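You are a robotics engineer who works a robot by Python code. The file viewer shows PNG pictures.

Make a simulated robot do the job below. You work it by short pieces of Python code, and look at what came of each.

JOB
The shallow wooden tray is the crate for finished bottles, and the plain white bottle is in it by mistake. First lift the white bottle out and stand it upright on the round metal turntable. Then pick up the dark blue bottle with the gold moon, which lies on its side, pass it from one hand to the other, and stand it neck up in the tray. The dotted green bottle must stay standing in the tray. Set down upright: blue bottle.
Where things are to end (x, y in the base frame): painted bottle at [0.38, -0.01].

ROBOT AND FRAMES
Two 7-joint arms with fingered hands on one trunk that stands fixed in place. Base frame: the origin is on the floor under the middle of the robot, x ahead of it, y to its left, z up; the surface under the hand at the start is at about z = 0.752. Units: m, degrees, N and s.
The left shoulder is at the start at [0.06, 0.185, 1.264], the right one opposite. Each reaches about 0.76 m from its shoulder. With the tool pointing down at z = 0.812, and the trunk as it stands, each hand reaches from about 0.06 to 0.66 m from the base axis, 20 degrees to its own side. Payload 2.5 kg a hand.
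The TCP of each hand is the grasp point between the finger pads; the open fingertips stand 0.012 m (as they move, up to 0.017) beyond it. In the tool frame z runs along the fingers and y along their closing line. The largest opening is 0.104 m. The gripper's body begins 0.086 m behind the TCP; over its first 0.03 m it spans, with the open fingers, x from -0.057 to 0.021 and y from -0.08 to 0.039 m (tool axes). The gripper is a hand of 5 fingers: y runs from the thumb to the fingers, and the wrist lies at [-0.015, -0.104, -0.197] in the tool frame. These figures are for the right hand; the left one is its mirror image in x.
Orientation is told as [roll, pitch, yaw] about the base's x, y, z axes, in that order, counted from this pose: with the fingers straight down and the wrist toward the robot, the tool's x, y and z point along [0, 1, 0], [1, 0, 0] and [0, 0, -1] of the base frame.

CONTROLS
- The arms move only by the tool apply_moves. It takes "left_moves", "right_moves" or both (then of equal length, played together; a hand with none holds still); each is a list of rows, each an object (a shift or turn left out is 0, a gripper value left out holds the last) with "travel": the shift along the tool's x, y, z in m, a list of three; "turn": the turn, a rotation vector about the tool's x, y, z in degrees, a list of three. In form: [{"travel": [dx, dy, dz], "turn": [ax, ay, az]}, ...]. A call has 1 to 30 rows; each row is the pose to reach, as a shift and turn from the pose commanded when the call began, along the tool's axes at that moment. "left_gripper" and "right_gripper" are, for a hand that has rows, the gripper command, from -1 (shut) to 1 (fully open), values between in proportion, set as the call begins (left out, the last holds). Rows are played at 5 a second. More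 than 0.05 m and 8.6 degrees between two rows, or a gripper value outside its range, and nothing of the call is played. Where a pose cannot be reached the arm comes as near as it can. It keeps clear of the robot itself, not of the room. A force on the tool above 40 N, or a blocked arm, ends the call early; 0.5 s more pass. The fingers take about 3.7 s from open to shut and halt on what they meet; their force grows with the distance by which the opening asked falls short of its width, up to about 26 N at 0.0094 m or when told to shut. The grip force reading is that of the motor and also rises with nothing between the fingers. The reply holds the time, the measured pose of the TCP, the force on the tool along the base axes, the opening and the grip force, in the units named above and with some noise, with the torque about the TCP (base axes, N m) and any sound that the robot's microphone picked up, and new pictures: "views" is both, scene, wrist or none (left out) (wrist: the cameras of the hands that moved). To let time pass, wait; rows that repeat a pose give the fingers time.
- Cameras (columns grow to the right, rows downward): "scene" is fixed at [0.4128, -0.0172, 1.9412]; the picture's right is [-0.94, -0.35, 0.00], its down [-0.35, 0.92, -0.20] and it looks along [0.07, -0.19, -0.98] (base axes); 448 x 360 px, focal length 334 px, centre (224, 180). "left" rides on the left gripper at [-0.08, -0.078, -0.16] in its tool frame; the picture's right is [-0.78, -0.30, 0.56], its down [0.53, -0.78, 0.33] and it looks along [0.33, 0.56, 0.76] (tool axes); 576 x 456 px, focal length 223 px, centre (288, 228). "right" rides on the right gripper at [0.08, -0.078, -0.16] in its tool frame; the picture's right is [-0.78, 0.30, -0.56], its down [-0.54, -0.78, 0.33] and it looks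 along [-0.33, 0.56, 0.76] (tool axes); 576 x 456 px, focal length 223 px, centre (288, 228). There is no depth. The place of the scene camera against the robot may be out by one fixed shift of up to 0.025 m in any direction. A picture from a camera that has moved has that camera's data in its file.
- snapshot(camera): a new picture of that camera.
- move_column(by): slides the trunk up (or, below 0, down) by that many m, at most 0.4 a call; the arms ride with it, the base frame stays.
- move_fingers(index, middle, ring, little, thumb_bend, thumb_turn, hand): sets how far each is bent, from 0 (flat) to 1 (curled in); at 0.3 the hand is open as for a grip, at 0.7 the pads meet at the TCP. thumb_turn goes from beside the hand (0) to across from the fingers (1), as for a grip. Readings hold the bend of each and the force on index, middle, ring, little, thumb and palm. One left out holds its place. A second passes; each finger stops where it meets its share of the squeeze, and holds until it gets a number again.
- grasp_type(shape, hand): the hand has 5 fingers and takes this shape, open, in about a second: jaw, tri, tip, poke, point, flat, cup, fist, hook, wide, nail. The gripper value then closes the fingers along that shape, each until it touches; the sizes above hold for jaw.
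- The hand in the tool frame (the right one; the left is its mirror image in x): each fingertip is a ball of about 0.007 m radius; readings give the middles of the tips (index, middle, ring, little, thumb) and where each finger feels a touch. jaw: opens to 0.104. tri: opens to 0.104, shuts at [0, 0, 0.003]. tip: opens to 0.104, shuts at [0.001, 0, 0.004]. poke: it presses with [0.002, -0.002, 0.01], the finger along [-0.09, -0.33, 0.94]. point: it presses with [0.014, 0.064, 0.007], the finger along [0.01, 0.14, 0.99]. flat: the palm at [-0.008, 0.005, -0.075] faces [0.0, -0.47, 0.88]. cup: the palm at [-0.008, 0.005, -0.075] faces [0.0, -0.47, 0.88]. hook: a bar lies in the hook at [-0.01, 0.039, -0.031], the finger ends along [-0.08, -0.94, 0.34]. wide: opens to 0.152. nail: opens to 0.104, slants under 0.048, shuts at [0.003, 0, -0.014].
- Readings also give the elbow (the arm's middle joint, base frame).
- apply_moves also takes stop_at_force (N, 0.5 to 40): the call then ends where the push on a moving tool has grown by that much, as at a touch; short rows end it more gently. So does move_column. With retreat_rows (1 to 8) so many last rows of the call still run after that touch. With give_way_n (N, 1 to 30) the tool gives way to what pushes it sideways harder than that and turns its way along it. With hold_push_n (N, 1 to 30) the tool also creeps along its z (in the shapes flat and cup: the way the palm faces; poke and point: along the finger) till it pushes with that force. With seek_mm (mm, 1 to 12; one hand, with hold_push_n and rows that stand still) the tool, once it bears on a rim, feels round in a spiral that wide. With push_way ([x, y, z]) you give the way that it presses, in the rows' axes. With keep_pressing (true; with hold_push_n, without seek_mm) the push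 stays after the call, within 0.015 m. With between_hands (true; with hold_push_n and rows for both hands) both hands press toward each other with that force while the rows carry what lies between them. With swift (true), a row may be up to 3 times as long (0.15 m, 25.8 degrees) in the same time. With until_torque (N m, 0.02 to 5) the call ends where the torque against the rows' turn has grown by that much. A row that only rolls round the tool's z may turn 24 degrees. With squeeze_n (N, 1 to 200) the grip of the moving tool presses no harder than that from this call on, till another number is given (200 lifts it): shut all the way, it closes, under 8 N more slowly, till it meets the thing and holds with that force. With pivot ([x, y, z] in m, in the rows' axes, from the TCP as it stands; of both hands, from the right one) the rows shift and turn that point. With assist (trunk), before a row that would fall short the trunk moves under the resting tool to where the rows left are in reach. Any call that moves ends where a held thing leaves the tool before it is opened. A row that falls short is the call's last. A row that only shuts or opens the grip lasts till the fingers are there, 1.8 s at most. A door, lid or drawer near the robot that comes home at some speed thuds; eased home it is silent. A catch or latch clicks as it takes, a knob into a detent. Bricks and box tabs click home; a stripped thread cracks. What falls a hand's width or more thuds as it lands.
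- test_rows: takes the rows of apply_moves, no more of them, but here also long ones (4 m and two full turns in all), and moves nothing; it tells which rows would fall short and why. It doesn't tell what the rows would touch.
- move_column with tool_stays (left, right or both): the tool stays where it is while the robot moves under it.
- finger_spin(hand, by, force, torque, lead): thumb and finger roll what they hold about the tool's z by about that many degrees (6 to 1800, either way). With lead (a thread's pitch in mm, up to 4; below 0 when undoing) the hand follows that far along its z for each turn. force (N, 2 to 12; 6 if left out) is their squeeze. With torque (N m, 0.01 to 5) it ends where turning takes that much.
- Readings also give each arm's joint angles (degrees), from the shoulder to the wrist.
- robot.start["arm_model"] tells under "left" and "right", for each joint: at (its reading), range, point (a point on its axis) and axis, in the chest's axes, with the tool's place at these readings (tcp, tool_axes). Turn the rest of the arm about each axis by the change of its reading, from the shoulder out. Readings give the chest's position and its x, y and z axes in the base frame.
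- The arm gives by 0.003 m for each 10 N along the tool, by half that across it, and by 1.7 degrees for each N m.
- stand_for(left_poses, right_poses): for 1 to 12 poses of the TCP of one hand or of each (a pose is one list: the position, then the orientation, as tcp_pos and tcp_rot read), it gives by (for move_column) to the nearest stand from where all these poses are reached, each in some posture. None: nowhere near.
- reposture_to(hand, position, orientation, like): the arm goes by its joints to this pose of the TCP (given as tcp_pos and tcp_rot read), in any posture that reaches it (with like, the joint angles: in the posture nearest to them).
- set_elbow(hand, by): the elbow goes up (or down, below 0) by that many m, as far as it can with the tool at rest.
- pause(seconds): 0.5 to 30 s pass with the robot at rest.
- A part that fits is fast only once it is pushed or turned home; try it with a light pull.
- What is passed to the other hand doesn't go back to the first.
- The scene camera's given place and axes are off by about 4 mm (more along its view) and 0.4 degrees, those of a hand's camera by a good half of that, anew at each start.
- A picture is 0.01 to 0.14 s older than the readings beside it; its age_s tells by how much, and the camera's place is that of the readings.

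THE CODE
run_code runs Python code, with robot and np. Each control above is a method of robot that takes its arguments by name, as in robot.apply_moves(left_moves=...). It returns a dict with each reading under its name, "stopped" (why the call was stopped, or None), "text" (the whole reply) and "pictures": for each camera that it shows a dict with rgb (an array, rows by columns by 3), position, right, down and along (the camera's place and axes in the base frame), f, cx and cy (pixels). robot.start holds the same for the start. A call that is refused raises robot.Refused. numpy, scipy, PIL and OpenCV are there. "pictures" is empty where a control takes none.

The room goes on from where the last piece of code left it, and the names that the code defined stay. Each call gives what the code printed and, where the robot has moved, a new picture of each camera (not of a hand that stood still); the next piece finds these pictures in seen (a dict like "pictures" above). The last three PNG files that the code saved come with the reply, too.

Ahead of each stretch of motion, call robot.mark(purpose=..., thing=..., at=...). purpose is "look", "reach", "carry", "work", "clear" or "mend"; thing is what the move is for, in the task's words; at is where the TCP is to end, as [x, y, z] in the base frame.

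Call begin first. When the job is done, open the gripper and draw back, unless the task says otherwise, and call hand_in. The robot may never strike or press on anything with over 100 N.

Request:
begin()

```text
The code runs in /workdir/runs/start0.
time: 0.0
left_tcp_pos: [0.4621, 0.19, 1.098]
left_tcp_rot: [0.0, -0.1, 0.0]
left_force: [0.4, 0.4, -0.2]
left_ft_torque: [0.0, -0.03, -0.02]
left_gripper_width: 0.1034
left_finger_force: 0.1
left_shape: jaw
left_bend: [0.3, 0.3, 0.3, 0.3, 0.3, 0.97]
left_finger forces: [0.0, 0.0, 0.1, 0.0, 0.0, 0.0]
left_fingertips: [[-0.0061, 0.0577, 0.0033], [0.0107, 0.0595, 0.0041], [0.0283, 0.0597, 0.0001], [0.0427, 0.0573, -0.0184], [-0.0004, -0.059, 0.0019]]
left_joint angles: [49.5, 46.1, -32.0, 120.2, 46.3, -100.2, 43.7]
left_elbow: [0.2173, 0.3721, 1.1495]
right_tcp_pos: [0.4005, -0.2398, 1.1633]
right_tcp_rot: [0.0, 0.0, 0.0]
right_force: [0.1, 0.1, 0.1]
right_ft_torque: [0.0, 0.02, 0.03]
right_gripper_width: 0.1035
right_finger_force: 0.0
right_shape: jaw
right_bend: [0.3, 0.3, 0.3, 0.3, 0.3, 0.97]
right_finger forces: [0.0, 0.1, 0.1, 0.0, 0.0, 0.1]
right_fingertips: [[0.006, 0.0582, 0.0024], [-0.0104, 0.059, 0.0034], [-0.0272, 0.0587, -0.0001], [-0.0434, 0.0571, -0.0192], [0.0003, -0.0596, 0.0018]]
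right_joint angles: [56.6, 65.6, -26.1, 128.7, -111.0, 100.6, -133.6]
right_elbow: [0.1697, -0.4272, 1.2128]
trunk travel left (down, up): [-0.659, 0.281]
chest position: [0.0011, 0.0001, 1.2631]
chest axes: [[1.0, 0.0, 0.0], [0.0, 1.0, 0.0], [0.0, 0.0, 1.0]]
at 0 s; pictures: scene, right, left
```

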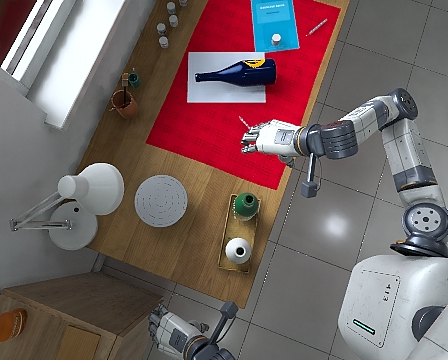

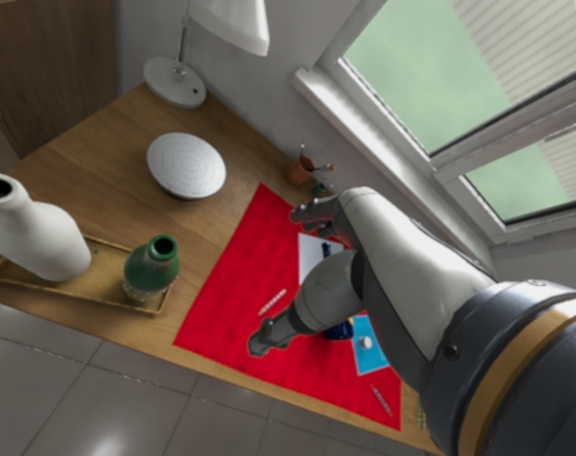

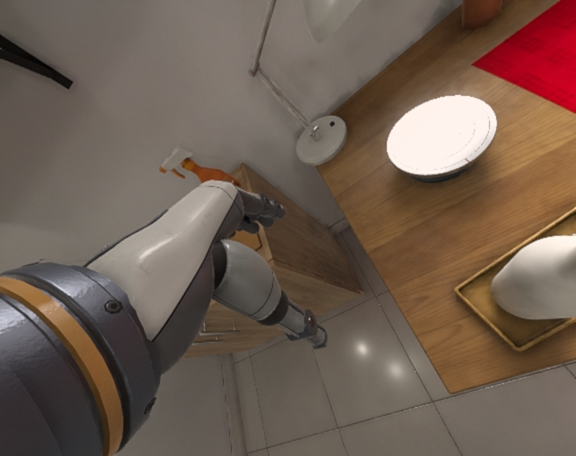

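```python
from PIL import Image
import json
S=robot.start
print(S.keys())
for k,p in S['pictures'].items():
    print(k,{a:(np.round(b,4).tolist() if a!='rgb' else b.shape) for a,b in p.items() if not isinstance(b,str)})
print(json.dumps(S['arm_model'],default=lambda a:np.array(a).tolist()))
def up(p,name,box=None,s=4):
    im=Image.fromarray(np.array(p['rgb']).astype(np.uint8))
    if box: im=im.crop(box)
    im.resize((int(im.width*s),int(im.height*s)),Image.BICUBIC).save(name)
P0=S['pictures']
up(P0['scene'],'a.png',(120,0,340,160),5)
up(P0['scene'],'b.png',(110,150,300,310),6)
up(P0['right'],'c.png',(0,100,300,360),4)
```

```text
dict_keys(['stopped', 'text', 'time', 'left_tcp_pos', 'left_tcp_rot', 'left_force', 'left_ft_torque', 'left_gripper_width', 'left_finger_force', 'left_shape', 'left_bend', 'left_finger forces', 'left_fingertips', 'left_joint angles', 'left_elbow', 'right_tcp_pos', 'right_tcp_rot', 'right_force', 'right_ft_torque', 'right_gripper_width', 'right_finger_force', 'right_shape', 'right_bend', 'right_finger forces', 'right_fingertips', 'right_joint angles', 'right_elbow', 'trunk travel left (down, up)', 'chest position', 'chest axes', 'pictures', 'arm_model'])
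scene {'position': [0.4128, -0.0172, 1.9412], 'right': [-0.9357, -0.3529, 0.0], 'down': [-0.3459, 0.9171, -0.1981], 'along': [0.0699, -0.1854, -0.9802], 'f': 334.3, 'cx': 224.0, 'cy': 180.0, 'age_s': 0.106, 'rgb': (360, 448, 3)}
right {'position': [0.3231, -0.1586, 1.3238], 'right': [0.2966, -0.7764, 0.5562], 'down': [-0.7762, -0.5352, -0.3331], 'along': [0.5563, -0.3329, -0.7614], 'f': 222.7, 'cx': 288.0, 'cy': 228.0, 'age_s': 0.119, 'rgb': (456, 576, 3)}
left {'position': [0.3834, 0.1085, 1.2585], 'right': [-0.2967, -0.7759, -0.5566], 'down': [-0.7772, 0.5349, -0.3314], 'along': [0.555, 0.3343, -0.7618], 'f': 222.7, 'cx': 288.0, 'cy': 228.0, 'age_s': 0.125, 'rgb': (456, 576, 3)}
{"left": {"at": [49.49, 46.09, -31.97, 120.23, 46.28, -100.23, 43.71], "range": [[-66.0, 170.0], [-23.0, 147.0], [-147.0, 147.0], [2.0, 144.0], [-164.0, 164.0], [-115.0, 115.0], [-172.0, 172.0]], "point": [[0.06, 0.1262, 0.0], [0.06, 0.185, 0.0], [0.1027, 0.2433, -0.0365], [0.2192, 0.3722, -0.1137], [0.2751, 0.3243, -0.07], [0.3567, 0.2041, 0.0307], [0.3898, 0.2041, -0.0132]], "axis": [[0.0, -1.0, 0.0], [0.6496, 0.0, 0.7603], [-0.5273, -0.7204, 0.4505], [0.1208, -0.5884, -0.7995], [-0.4613, 0.6799, -0.57], [-0.5518, -0.7229, -0.4158], [-0.6018, 0.0001, 0.7986]], "slides": [false, false, false, false, false, false, false], "tcp": [0.4611, 0.1891, -0.1665], "tool_axes": [[-0.0001, 1.0, -0.0002], [1.0, 0.0001, 0.0], [0.0, -0.0002, -1.0]]}, "right": {"at": [56.62, 65.58, -26.14, 128.73, -110.95, 100.59, -133.64], "range": [[-66.0, 170.0], [-23.0, 147.0], [-147.0, 147.0], [2.0, 144.0], [-164.0, 164.0], [-115.0, 115.0], [-172.0, 172.0]], "point": [[0.06, -0.1262, 0.0], [0.06, -0.185, 0.0], [0.088, -0.2588, -0.0184], [0.1698, -0.4272, -0.0508], [0.2214, -0.3799, -0.0016], [0.2975, -0.2541, 0.0965], [0.3306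, -0.2541, 0.0526]], "axis": [[0.0, -1.0, 0.0], [-0.5501, 0.0, -0.8351], [0.3452, -0.9106, -0.2274], [-0.4402, -0.3711, 0.8176], [0.4306, 0.7118, 0.5549], [-0.5784, 0.6897, -0.4357], [0.6019, 0.0003, -0.7985]], "slides": [false, false, false, false, false, false, false], "tcp": [0.402, -0.2391, -0.1007], "tool_axes": [[-0.0007, 1.0, -0.0002], [1.0, 0.0007, 0.0001], [0.0001, -0.0002, -1.0]]}}
at 0 s; pictures: a.png, b.png, c.png
```

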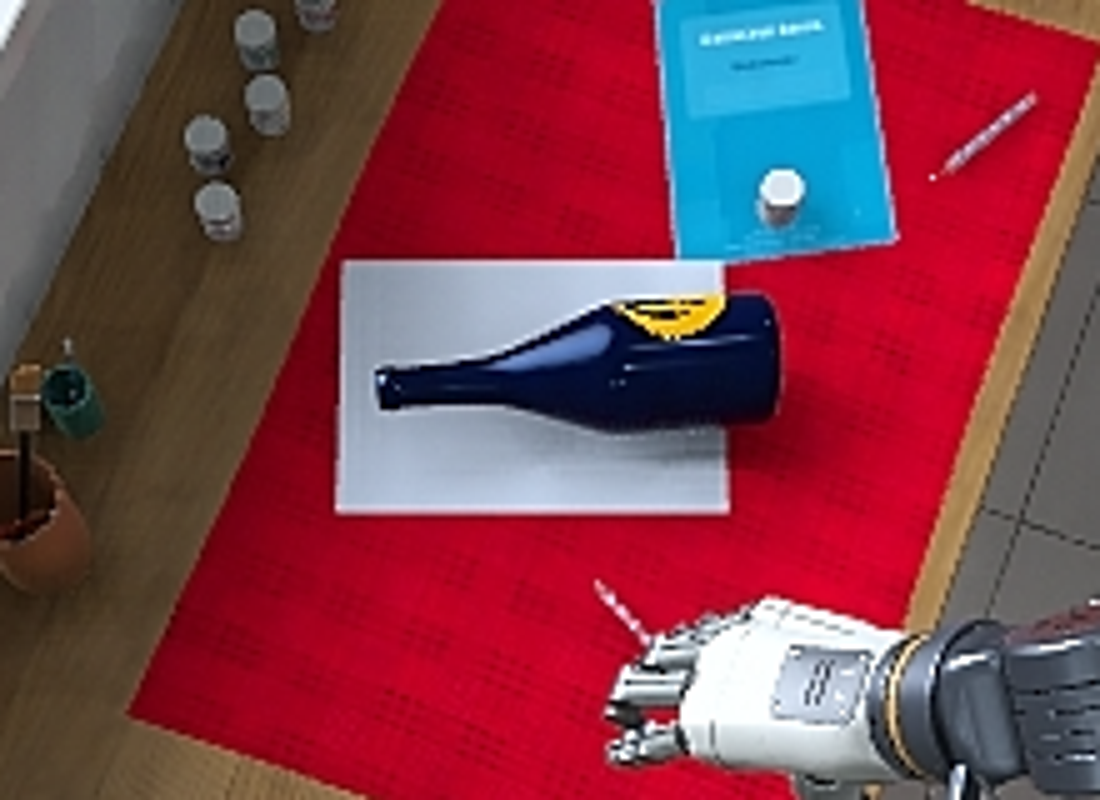

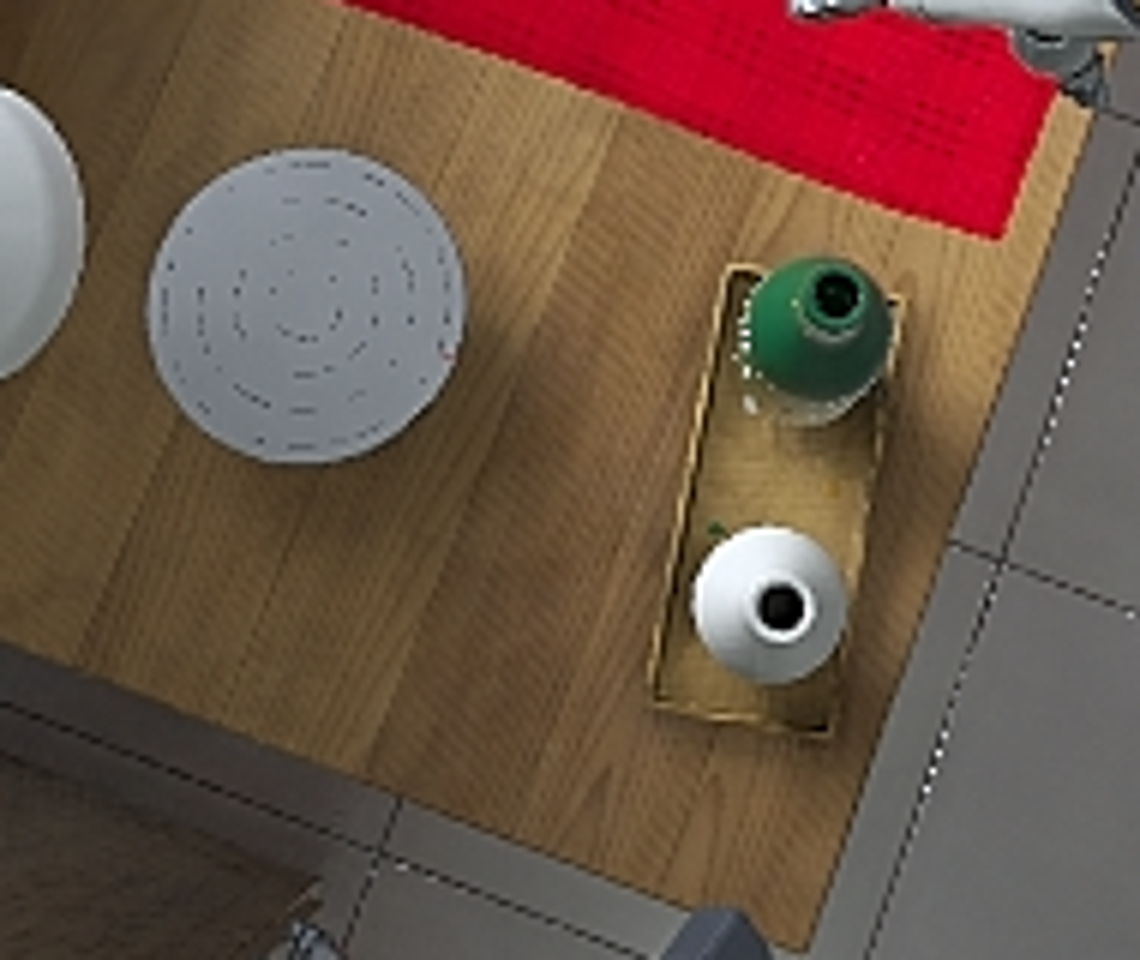

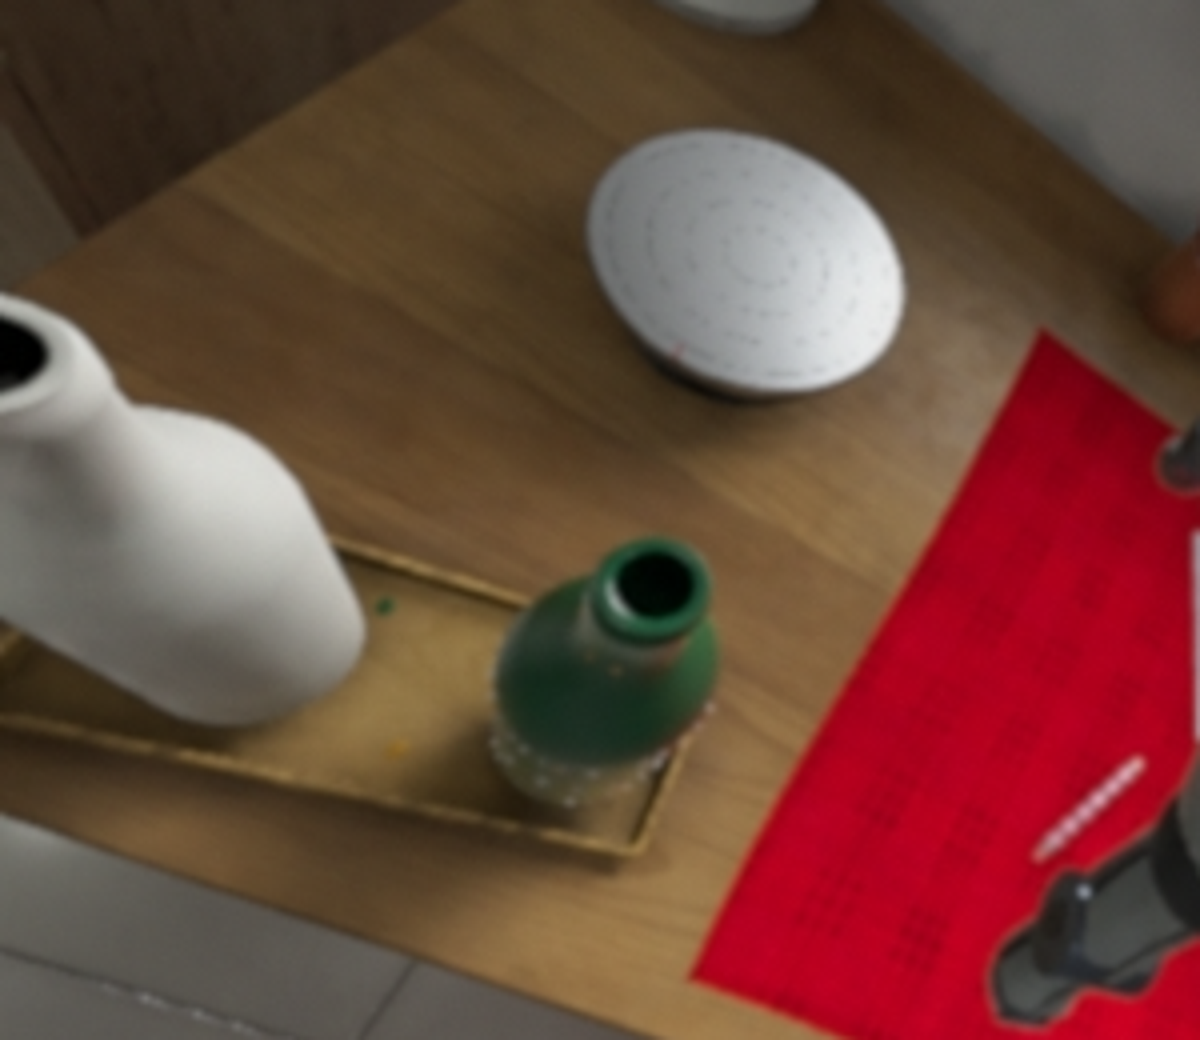

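```python
def avg(cam,n=6):
    ps=[robot.snapshot(camera=cam)['pictures'][cam] for i in range(n)]
    p=dict(ps[0]); p['rgb']=np.mean([np.array(q['rgb'],float) for q in ps],0)
    for k in ['position','right','down','along']: p[k]=np.mean([q[k] for q in ps],0)
    return p
A={c:avg(c) for c in ['scene','left','right']}
def ray(p,u,v):
    d=np.array(p['along'])+np.array(p['right'])*(u-p['cx'])/p['f']+np.array(p['down'])*(v-p['cy'])/p['f']
    return np.array(p['position'],float),d/np.linalg.norm(d)
def onz(p,u,v,z):
    o,d=ray(p,u,v); return o+d*(z-o[2])/d[2]
def proj(p,X):
    X=np.array(X,float)-np.array(p['position']); z=X@np.array(p['along'])
    return np.stack([p['cx']+p['f']*(X@np.array(p['right']))/z,p['cy']+p['f']*(X@np.array(p['down']))/z],-1)
def tri(obs):
    M=np.zeros((3,3));b=np.zeros(3);R=[]
    for p,u,v in obs:
        o,d=ray(p,u,v);Q=np.eye(3)-np.outer(d,d);M+=Q;b+=Q@o;R.append((o,Q))
    X=np.linalg.solve(M,b); return X,[round(float(np.linalg.norm(Q@(X-o))),4) for o,Q in R]
up(A['left'],'a.png',(336,60,576,400),4)
up(A['right'],'b.png',(230,170,450,440),4)
up(A['scene'],'c.png',None,3)
```

```text
at 0 s; pictures: a.png, b.png, c.png
```

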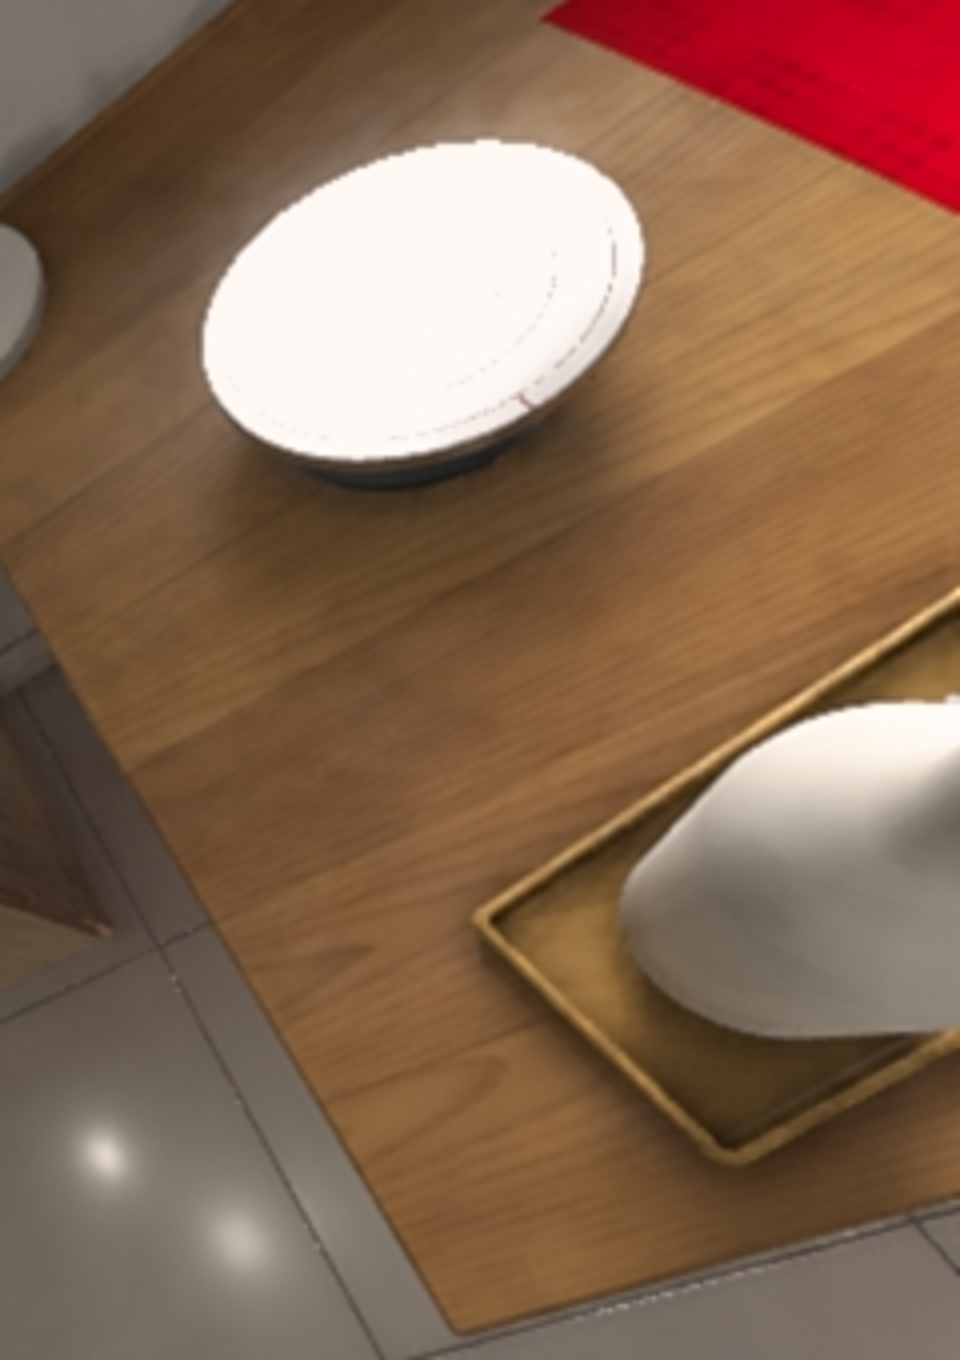

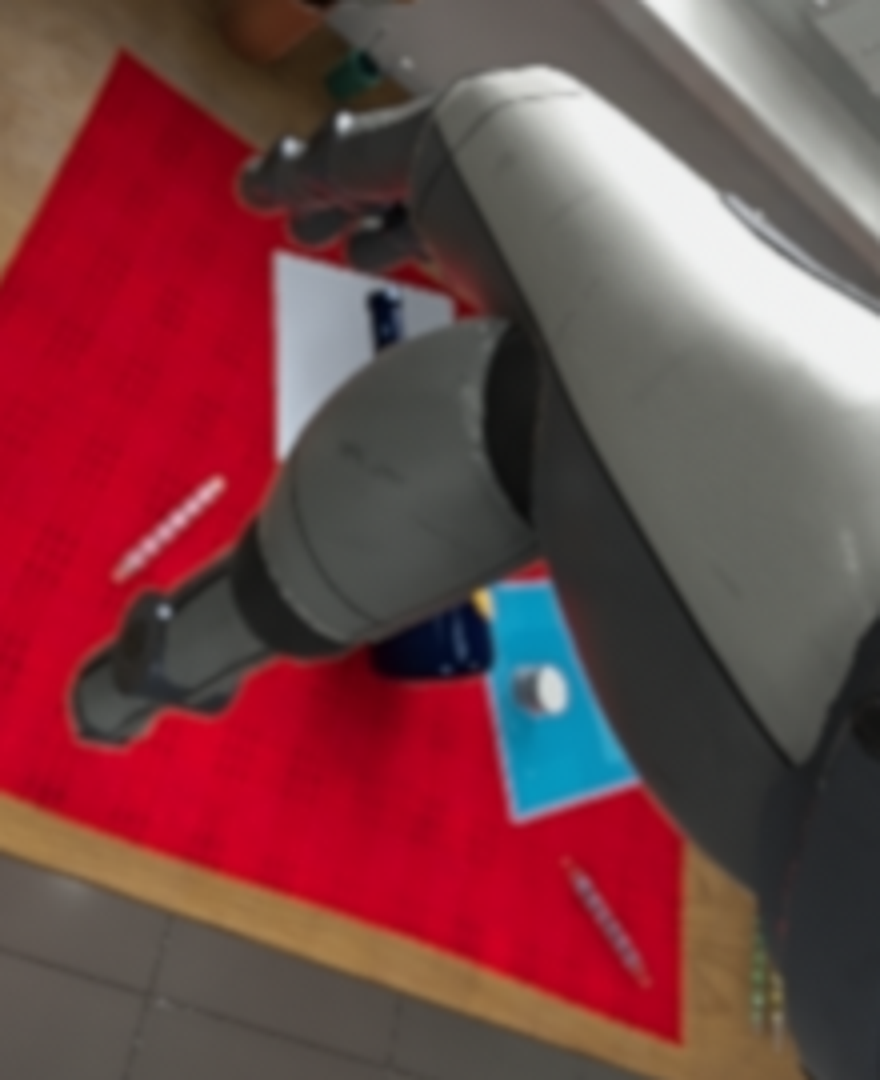

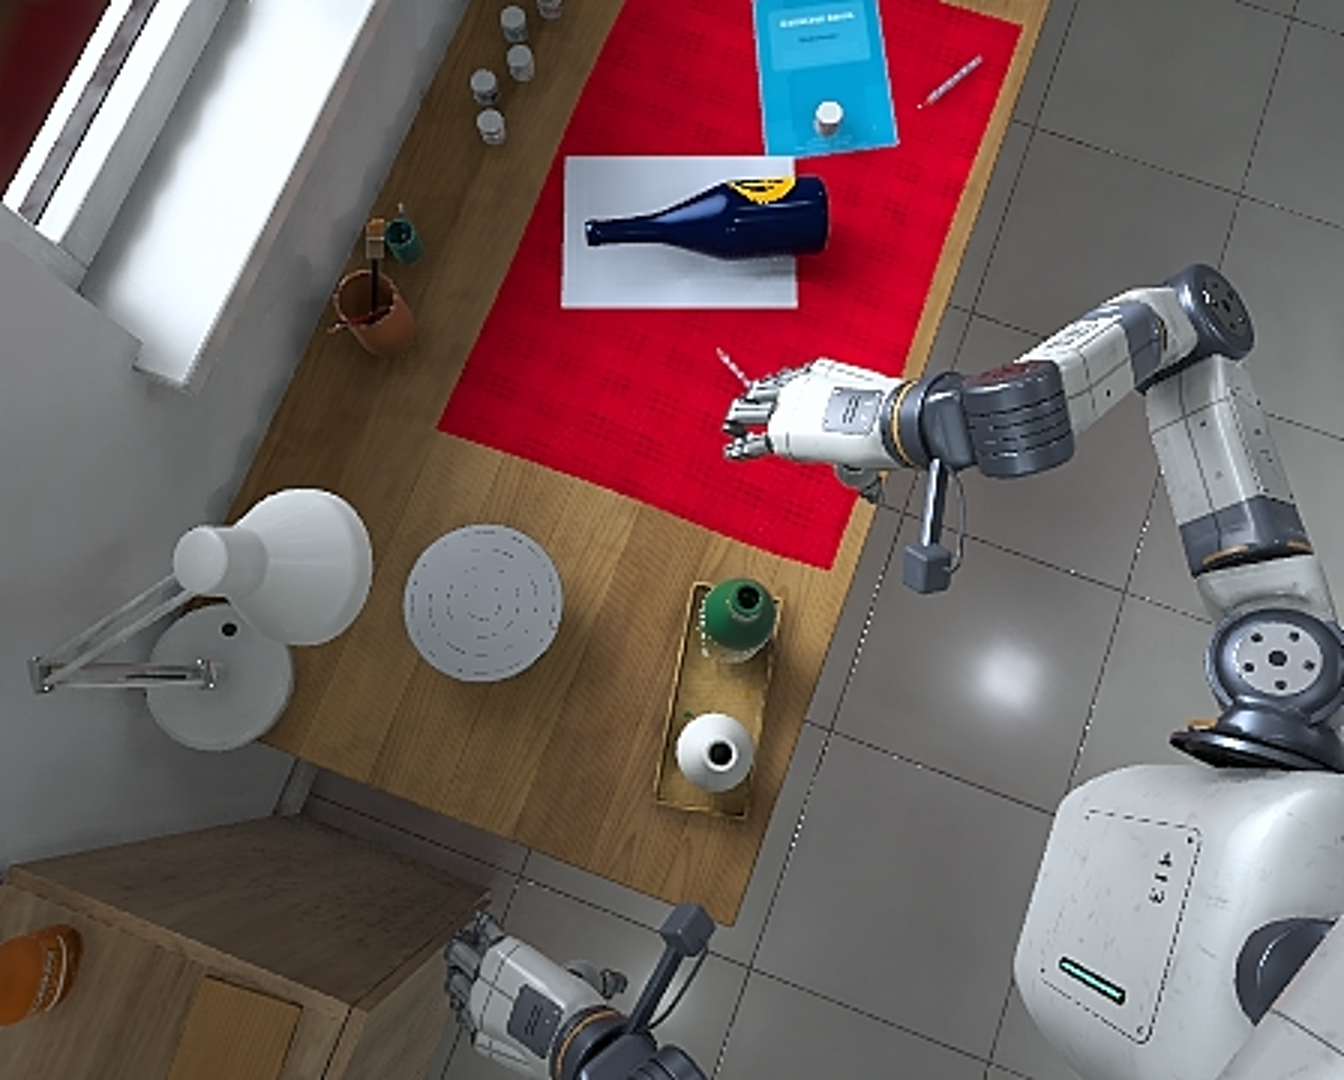

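```python
sc,L,Rr=A['scene'],A['left'],A['right']
pts={'clothFL':[(sc,145.7,143.7),(Rr,260.5,181.8),(L,471.3,65)],
'clothNL':[(sc,277,190),(Rr,173,344.3)],
'tableC':[(sc,244.7,308.8),(L,450.3,393.8)],
'clothNR':[(sc,341,8.3),(Rr,230+683/4,170+1045/4)],
'paperFL':[(sc,120+336/5,513/5),(Rr,230+275/4,170+252/4)],
'book':[(sc,120+897/5,242/5),(Rr,230+515/4,170+824/4)],
'trayFL':[(sc,110+650/6,150+708/6),(L,336+476/4,60+916/4)],
'trayNL':[(sc,110+832/6,150+736/6),(L,336+735/4,60+1163/4)],
'trayNR':[(sc,110+906/6,150+298/6),(Rr,638/4,100+855/4)],
'redmark':[(sc,110+450/6,150+356/6),(Rr,678/4,100+355/4),(L,336+528/4,60+405/4)],
'ttc':[(sc,110+307/6,150+306/6),(Rr,757/4,100+256/4)],
'greentop':[(sc,110+835/6,150+296/6),(Rr,656/4,100+584/4)],
'whitetop':[(sc,110+781/6,150+608/6),(Rr,-8/4,100+352/4)],
}
for k,o in pts.items():
    X,e=tri(o); print(k,np.round(X,4),e,[np.round(onz(p,u,v,0.752)[:2],4).tolist() for p,u,v in o])
```

```text
clothFL [ 0.8225 -0.2538  0.7633] [0.0146, 0.003, 0.0118] [[0.818, -0.2682], [0.8346, -0.2533], [0.8393, -0.2521]]
clothNL [ 0.3243 -0.2221  0.9786] [0.0042, 0.0042] [[0.3057, -0.2752], [0.3221, -0.2575]]
tableC [0.2202 0.218  0.2827] [0.0062, 0.0062] [[0.2763, 0.1472], [0.2975, 0.1683]]
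clothNR [ 0.3118 -1.0979  0.7205] [0.0101, 0.0101] [[0.3046, -1.073], [0.3217, -1.0445]]
paperFL [ 0.73   -0.4524  0.7774] [0.0114, 0.0114] [[0.7348, -0.474], [0.7494, -0.4533]]
book [ 0.4144 -0.8529  0.7302] [0.0091, 0.0091] [[0.4062, -0.8423], [0.4186, -0.822]]
trayFL [0.4182 0.0614 0.7679] [0.014, 0.014] [[0.4067, 0.0542], [0.4311, 0.0682]]
trayNL [0.2999 0.0358 0.626 ] [0.0079, 0.0079] [[0.3036, 0.0319], [0.3229, 0.0492]]
trayNR [ 0.3547 -0.1923  0.9078] [0.0031, 0.0031] [[0.348, -0.2216], [0.3639, -0.2016]]
redmark [ 0.5862 -0.0754  0.8316] [0.015, 0.0029, 0.0125] [[0.5901, -0.0932], [0.6296, -0.0587], [0.633, -0.0978]]
ttc [ 0.6539 -0.0794  0.862 ] [0.0052, 0.0052] [[0.6812, -0.0908], [0.7291, -0.0551]]
greentop [ 0.3934 -0.1498  1.0956] [0.0035, 0.0035] [[0.3882, -0.2078], [0.4941, -0.1294]]
whitetop [ 0.3738 -0.0241  1.0785] [0.0028, 0.0028] [[0.3556, -0.0251], [0.4472, 0.1519]]
at 0 s; pictures: none, as the robot has not moved
```

```python
from scipy.optimize import least_squares
from scipy.spatial.transform import Rotation as Ro, Slerp
def adj(p,d):
    q=dict(p); R=Ro.from_rotvec(d[3:6]).as_matrix()
    q['position']=np.array(p['position'])+d[:3]
    for k in ['right','down','along']: q[k]=R@np.array(p[k])
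    return q
names=list(pts)
onT={'clothFL':0.753,'clothNL':0.753,'tableC':0.752,'clothNR':0.753,'paperFL':0.754}
def res(x):
    cams={id(sc):adj(sc,x[:6]),id(L):adj(L,x[6:12]),id(Rr):adj(Rr,x[12:18])}
    r=list(x[:3]/0.015)+list(x[3:6]/0.005)+list(x[6:9]/0.002)+list(x[9:12]/0.003)+list(x[12:15]/0.002)+list(x[15:18]/0.003)
    Xs={}
    for i,k in enumerate(names):
        X=x[18+3*i:21+3*i]; Xs[k]=X
        for p,u,v in pts[k]: r+=list((proj(cams[id(p)],X)-[u,v])/(0.5 if k!='whitetop' or p is sc else 2))
        if k in onT: r.append((X[2]-onT[k])/0.001)
    r.append((Xs['trayFL'][2]-Xs['trayNL'][2])/0.001);r.append((Xs['trayFL'][2]-Xs['trayNR'][2])/0.001)
    r.append((Xs['ttc'][2]-Xs['redmark'][2])/0.001)
    return np.array(r)
x0=np.r_[np.zeros(18),np.concatenate([onz(*pts[k][0],0.8) for k in names])]
s=least_squares(res,x0); x=s.x
print(np.round(x[:18].reshape(3,6),4),s.cost)
for i,k in enumerate(names): print(k,np.round(x[18+3*i:21+3*i],4))
dS=x[:6].copy(); SC=adj(sc,dS); LC=adj(L,x[6:12]); RC=adj(Rr,x[12:18])
up(sc,'a.png',(185,45,290,100),12)
up(Rr,'b.png',(0,160,200,330),6)
up(sc,'c.png',(210,185,270,280),11)
```

```text
[[ 0.0126  0.013  -0.001   0.0043 -0.0041 -0.0018]
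 [-0.002  -0.0008 -0.0002 -0.0012  0.0018  0.0005]
 [ 0.0018  0.0006  0.0007 -0.0011 -0.0006 -0.001 ]] 9.244560382842623
clothFL [ 0.8352 -0.2523  0.753 ]
clothNL [ 0.3239 -0.2572  0.753 ]
tableC [0.2945 0.1666 0.752 ]
clothNR [ 0.3224 -1.0473  0.7528]
paperFL [ 0.7506 -0.4542  0.754 ]
book [ 0.4205 -0.8193  0.7557]
trayFL [0.4257 0.0691 0.7746]
trayNL [0.3228 0.0502 0.7746]
trayNR [ 0.3648 -0.1998  0.7746]
redmark [ 0.596  -0.0709  0.8209]
ttc [ 0.6828 -0.0682  0.821 ]
greentop [ 0.41   -0.144   1.0407]
whitetop [ 0.386  -0.0062  1.044 ]
at 0 s; pictures: a.png, b.png, c.png
```

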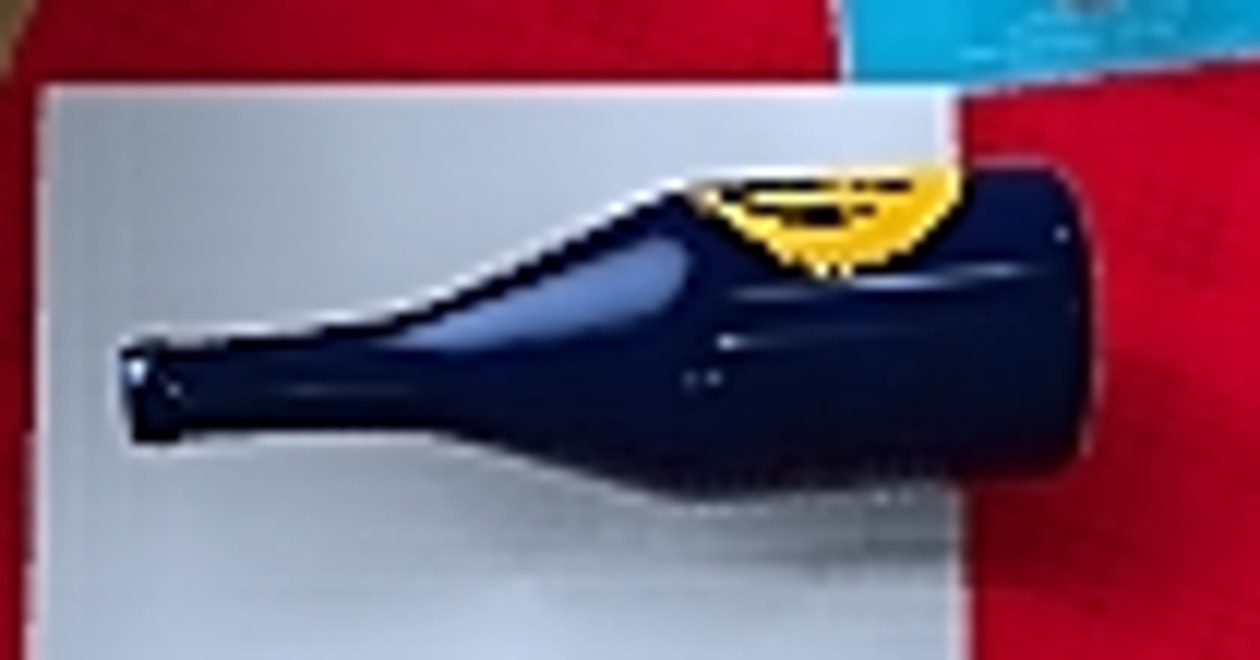

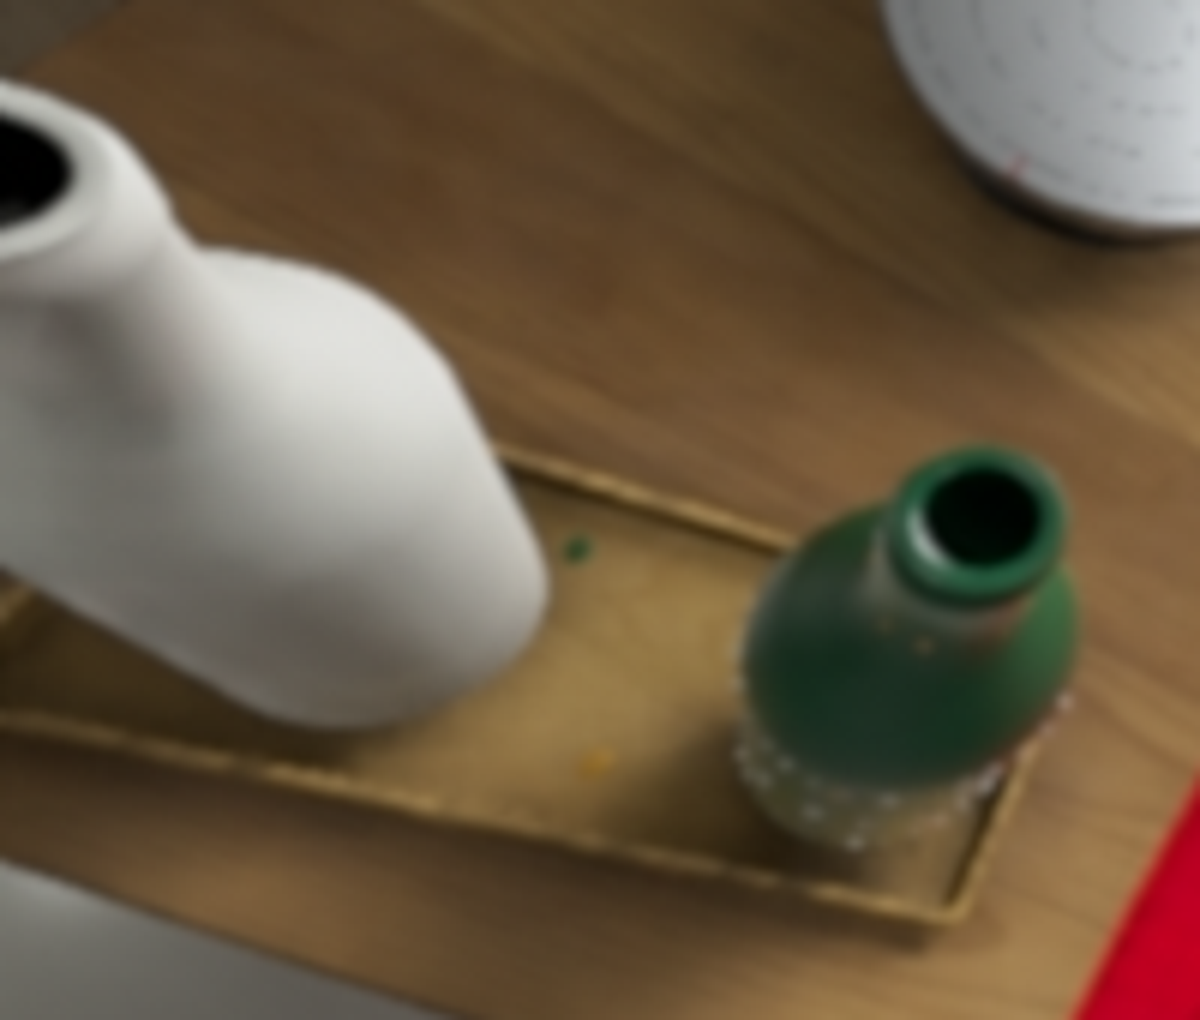

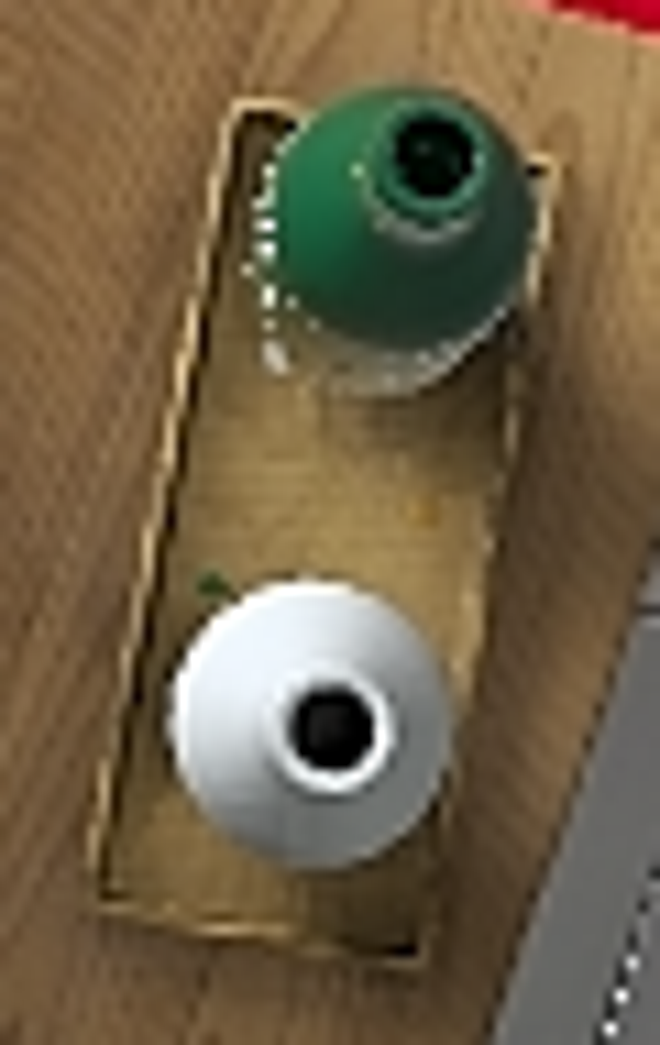

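```python
from PIL import ImageDraw
def sp(X,Y,z): return onz(SC,185+X/12,45+Y/12,z)
zc=0.7945+0.004
for n,a,b in [('lip',(150,340),(158,443)),('neck',(240,338),(247,432)),('neck2',(380,320),(388,431)),('sh',(540,250),(555,467)),('body0',(690,182),(712,500)),('body1',(1020,160),(1040,478))]:
    pa,pb=sp(*a,zc),sp(*b,zc); c=(pa+pb)/2
    o,d1=ray(SC,185+a[0]/12,45+a[1]/12);o,d2=ray(SC,185+b[0]/12,45+b[1]/12)
    print(n,np.round(c,4),'diam',round(np.arccos(d1@d2)*np.linalg.norm(c-o),4))
print('mouth',sp(125,393,zc),'base',sp(1090,315,zc))
print('paint pot',onz(SC,120+782/5,188/5,0.80),onz(SC,120+778/5,212/5,0.756))
print('mouth R',onz(RC,230+383/4,170+295/4,zc))
print('tray',[np.round(onz(SC,210+X/11,185+Y/11,0.7746),4) for X,Y in [(232,98),(560,160),(425,965),(88,910)]])
print('white body d', (455-168)/11/334.3*(1.94-0.92), 'lip',(395-268)/11/334.3*(1.94-1.044))
print('green body d', (540-272)/11/334.3*(1.94-0.90), 'lip',(487-375)/11/334.3*(1.94-1.044))
print('tt d',(467-147)/6/334.3*(1.94-0.82))
print('lamp rim',tri([(SC,372/3,565/3),(RC,245,47)]),'lamp',[onz(SC,305/3,567/3,z) for z in (1.1,1.15,1.2,1.25)])
up(Rr,'a.png',(130,0,330,130),5);up(L,'b.png',(220,0,420,180),5);up(sc,'c.png',(0,140,200,270),5)
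```

```text
lip [ 0.738  -0.544   0.7985] diam 0.0305
neck [ 0.7129 -0.5557  0.7985] diam 0.0278
neck2 [ 0.6733 -0.5738  0.7985] diam 0.0329
sh [ 0.6279 -0.5969  0.7985] diam 0.0643
body0 [ 0.5855 -0.6193  0.7985] diam 0.0942
body1 [ 0.4924 -0.6618  0.7985] diam 0.0943
mouth [ 0.74624777 -0.54034469  0.7985    ] base [ 0.47529027 -0.66910912  0.7985    ]
paint pot [ 0.51818273 -0.8008998   0.8       ] [ 0.5179271  -0.81063785  0.756     ]
mouth R [ 0.74552261 -0.54211112  0.7985    ]
tray [array([ 0.4719, -0.1816,  0.7746]), array([ 0.3668, -0.1996,  0.7746]), array([0.3233, 0.0494, 0.7746]), array([0.4257, 0.0704, 0.7746])]
white body d 0.07960732058847524 lip 0.030944442933674158
green body d 0.07579474070649662 lip 0.027289587469066977
tt d 0.17868182271412902
lamp rim (array([ 0.71946165, -0.05958517,  1.11252411]), [0.011, 0.011]) lamp [array([ 0.77288779, -0.02817675,  1.1       ]), array([ 0.75221082, -0.02675233,  1.15      ]), array([ 0.73153385, -0.02532791,  1.2       ]), array([ 0.71085688, -0.02390349,  1.25      ])]
at 0 s; pictures: a.png, b.png, c.png
```

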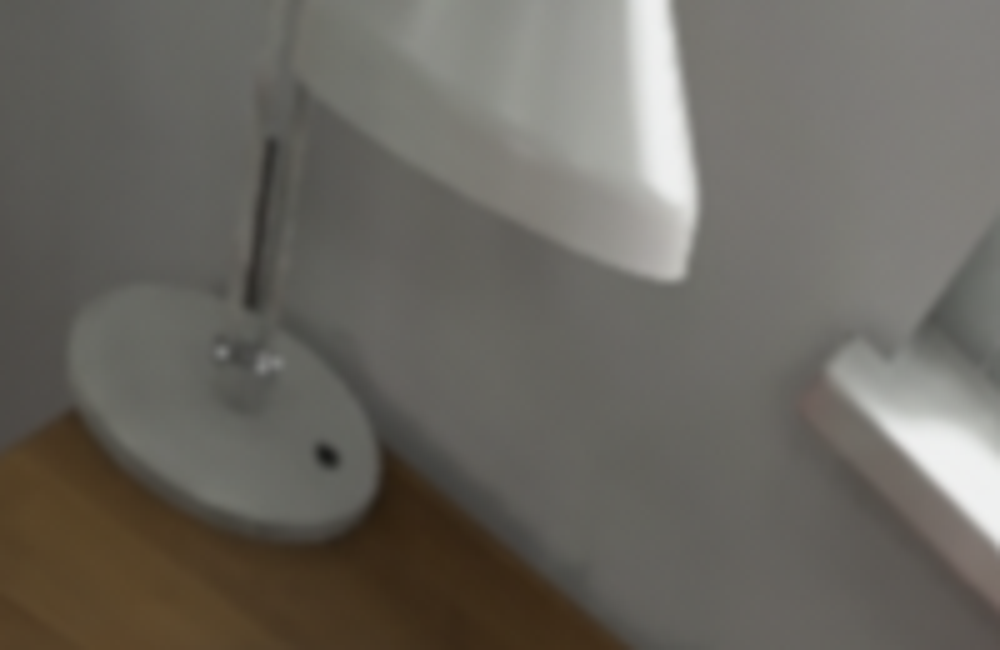

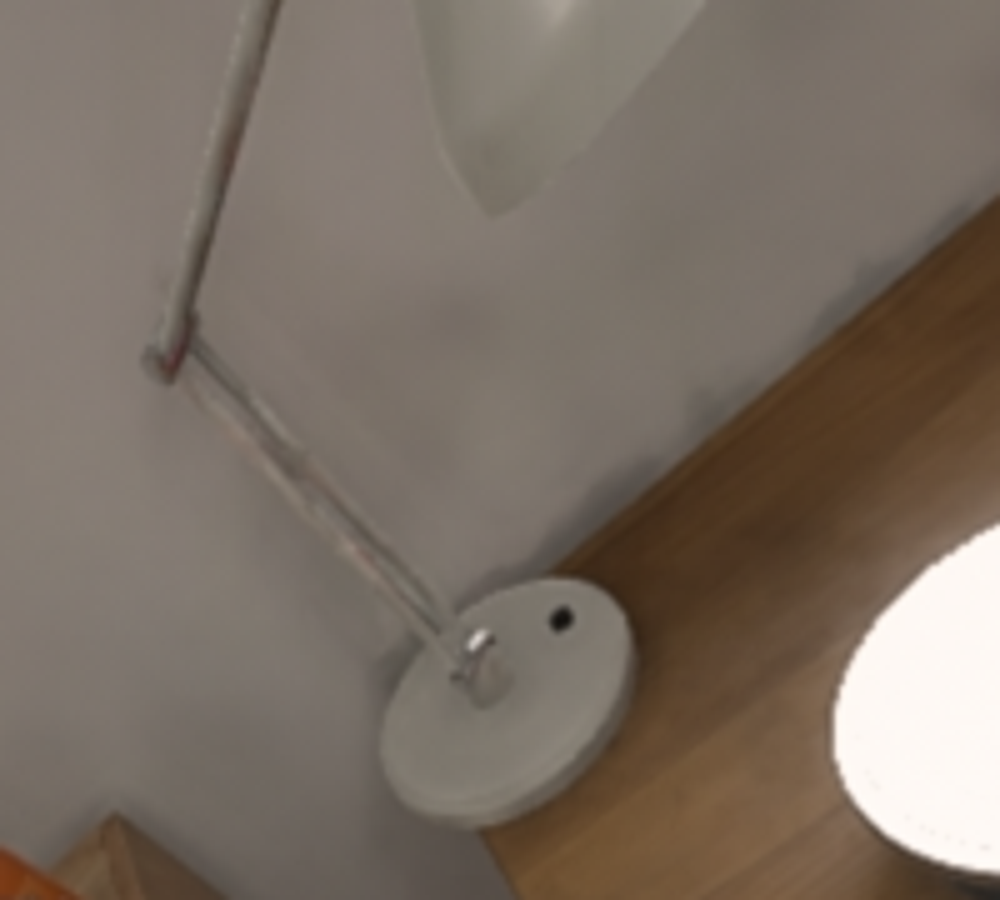

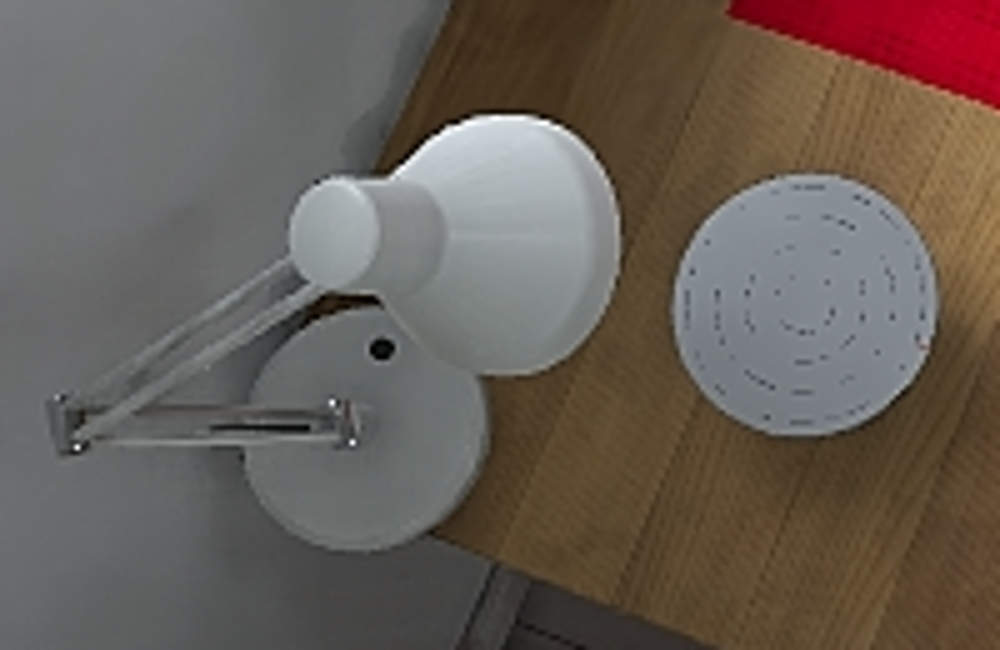

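```python
obs=[(RC,130+X/5,Y/5) for X,Y in [(300,80),(400,155),(500,215),(600,263),(680,281)]]+[(LC,220+X/5,Y/5) for X,Y in [(497,216),(570,160),(640,85),(703,3)]]+[(SC,X/5,140+Y/5) for X,Y in [(620,245),(600,165),(550,122),(590,335),(520,375)]]
def circ(c,n,r,N=720):
    n=np.array(n,float);n/=np.linalg.norm(n);a=np.cross(n,[0.1,1,0.03]);a/=np.linalg.norm(a);b=np.cross(n,a)
    t=np.linspace(0,2*np.pi,N);return np.array(c)+r*(np.outer(np.cos(t),a)+np.outer(np.sin(t),b))
def dpoly(P,q):
    a,b=P[:-1],P[1:];t=np.clip(((q-a)*(b-a)).sum(1)/((b-a)**2).sum(1),0,1);return np.linalg.norm(a+(b-a)*t[:,None]-q,axis=1).min()
def r2(x):
    C=circ(x[:3],[x[3],x[4],1],x[5]); return [dpoly(proj(p,C),np.array([u,v])) for p,u,v in obs]
for z0 in (1.1,1.15,1.2):
    s=least_squares(r2,np.r_[onz(SC,102,189,z0),0.2,0,0.06]);print(np.round(s.x,4),s.cost)
lamp=s.x
# white bottle profile
def overlay(p,curves,name,box,s):
    im=Image.fromarray(np.array(p['rgb']).astype(np.uint8)).crop(box);im=im.resize((int(im.width*s),int(im.height*s)),Image.BICUBIC);d=ImageDraw.Draw(im)
    for C in curves:
        q=(proj(p,C)-box[:2])*s; d.line([tuple(a) for a in q],fill=(0,255,255),width=1)
    im.save(name)
W=np.array([0.385,-0.007])
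prof=[(0.758,0.039),(0.85,0.039),(0.90,0.039),(0.93,0.035),(0.96,0.023),(0.99,0.015),(1.02,0.014),(1.044,0.0155)]
cv=[circ([*W,z],[0,0,1],r,60) for z,r in prof]+[circ([0.6828,-0.0682,0.821],[0,0,1],0.089,60),circ(lamp[:3],[lamp[3],lamp[4],1],lamp[5],60)]
overlay(RC,cv,'a.png',(0,0,300,330),3.5);overlay(LC,cv,'b.png',(276,0,576,370),3.2);overlay(SC,cv,'c.png',(60,150,280,290),5)
```

```text
[ 0.7779 -0.0293  1.0825  0.2855  0.2465  0.0673] 0.4903340114395025
[ 0.7779 -0.0293  1.0825  0.2855  0.2465  0.0673] 0.4903340114394758
[ 0.7779 -0.0293  1.0825  0.2855  0.2465  0.0673] 0.4903340114417215
at 0 s; pictures: a.png, b.png, c.png
```

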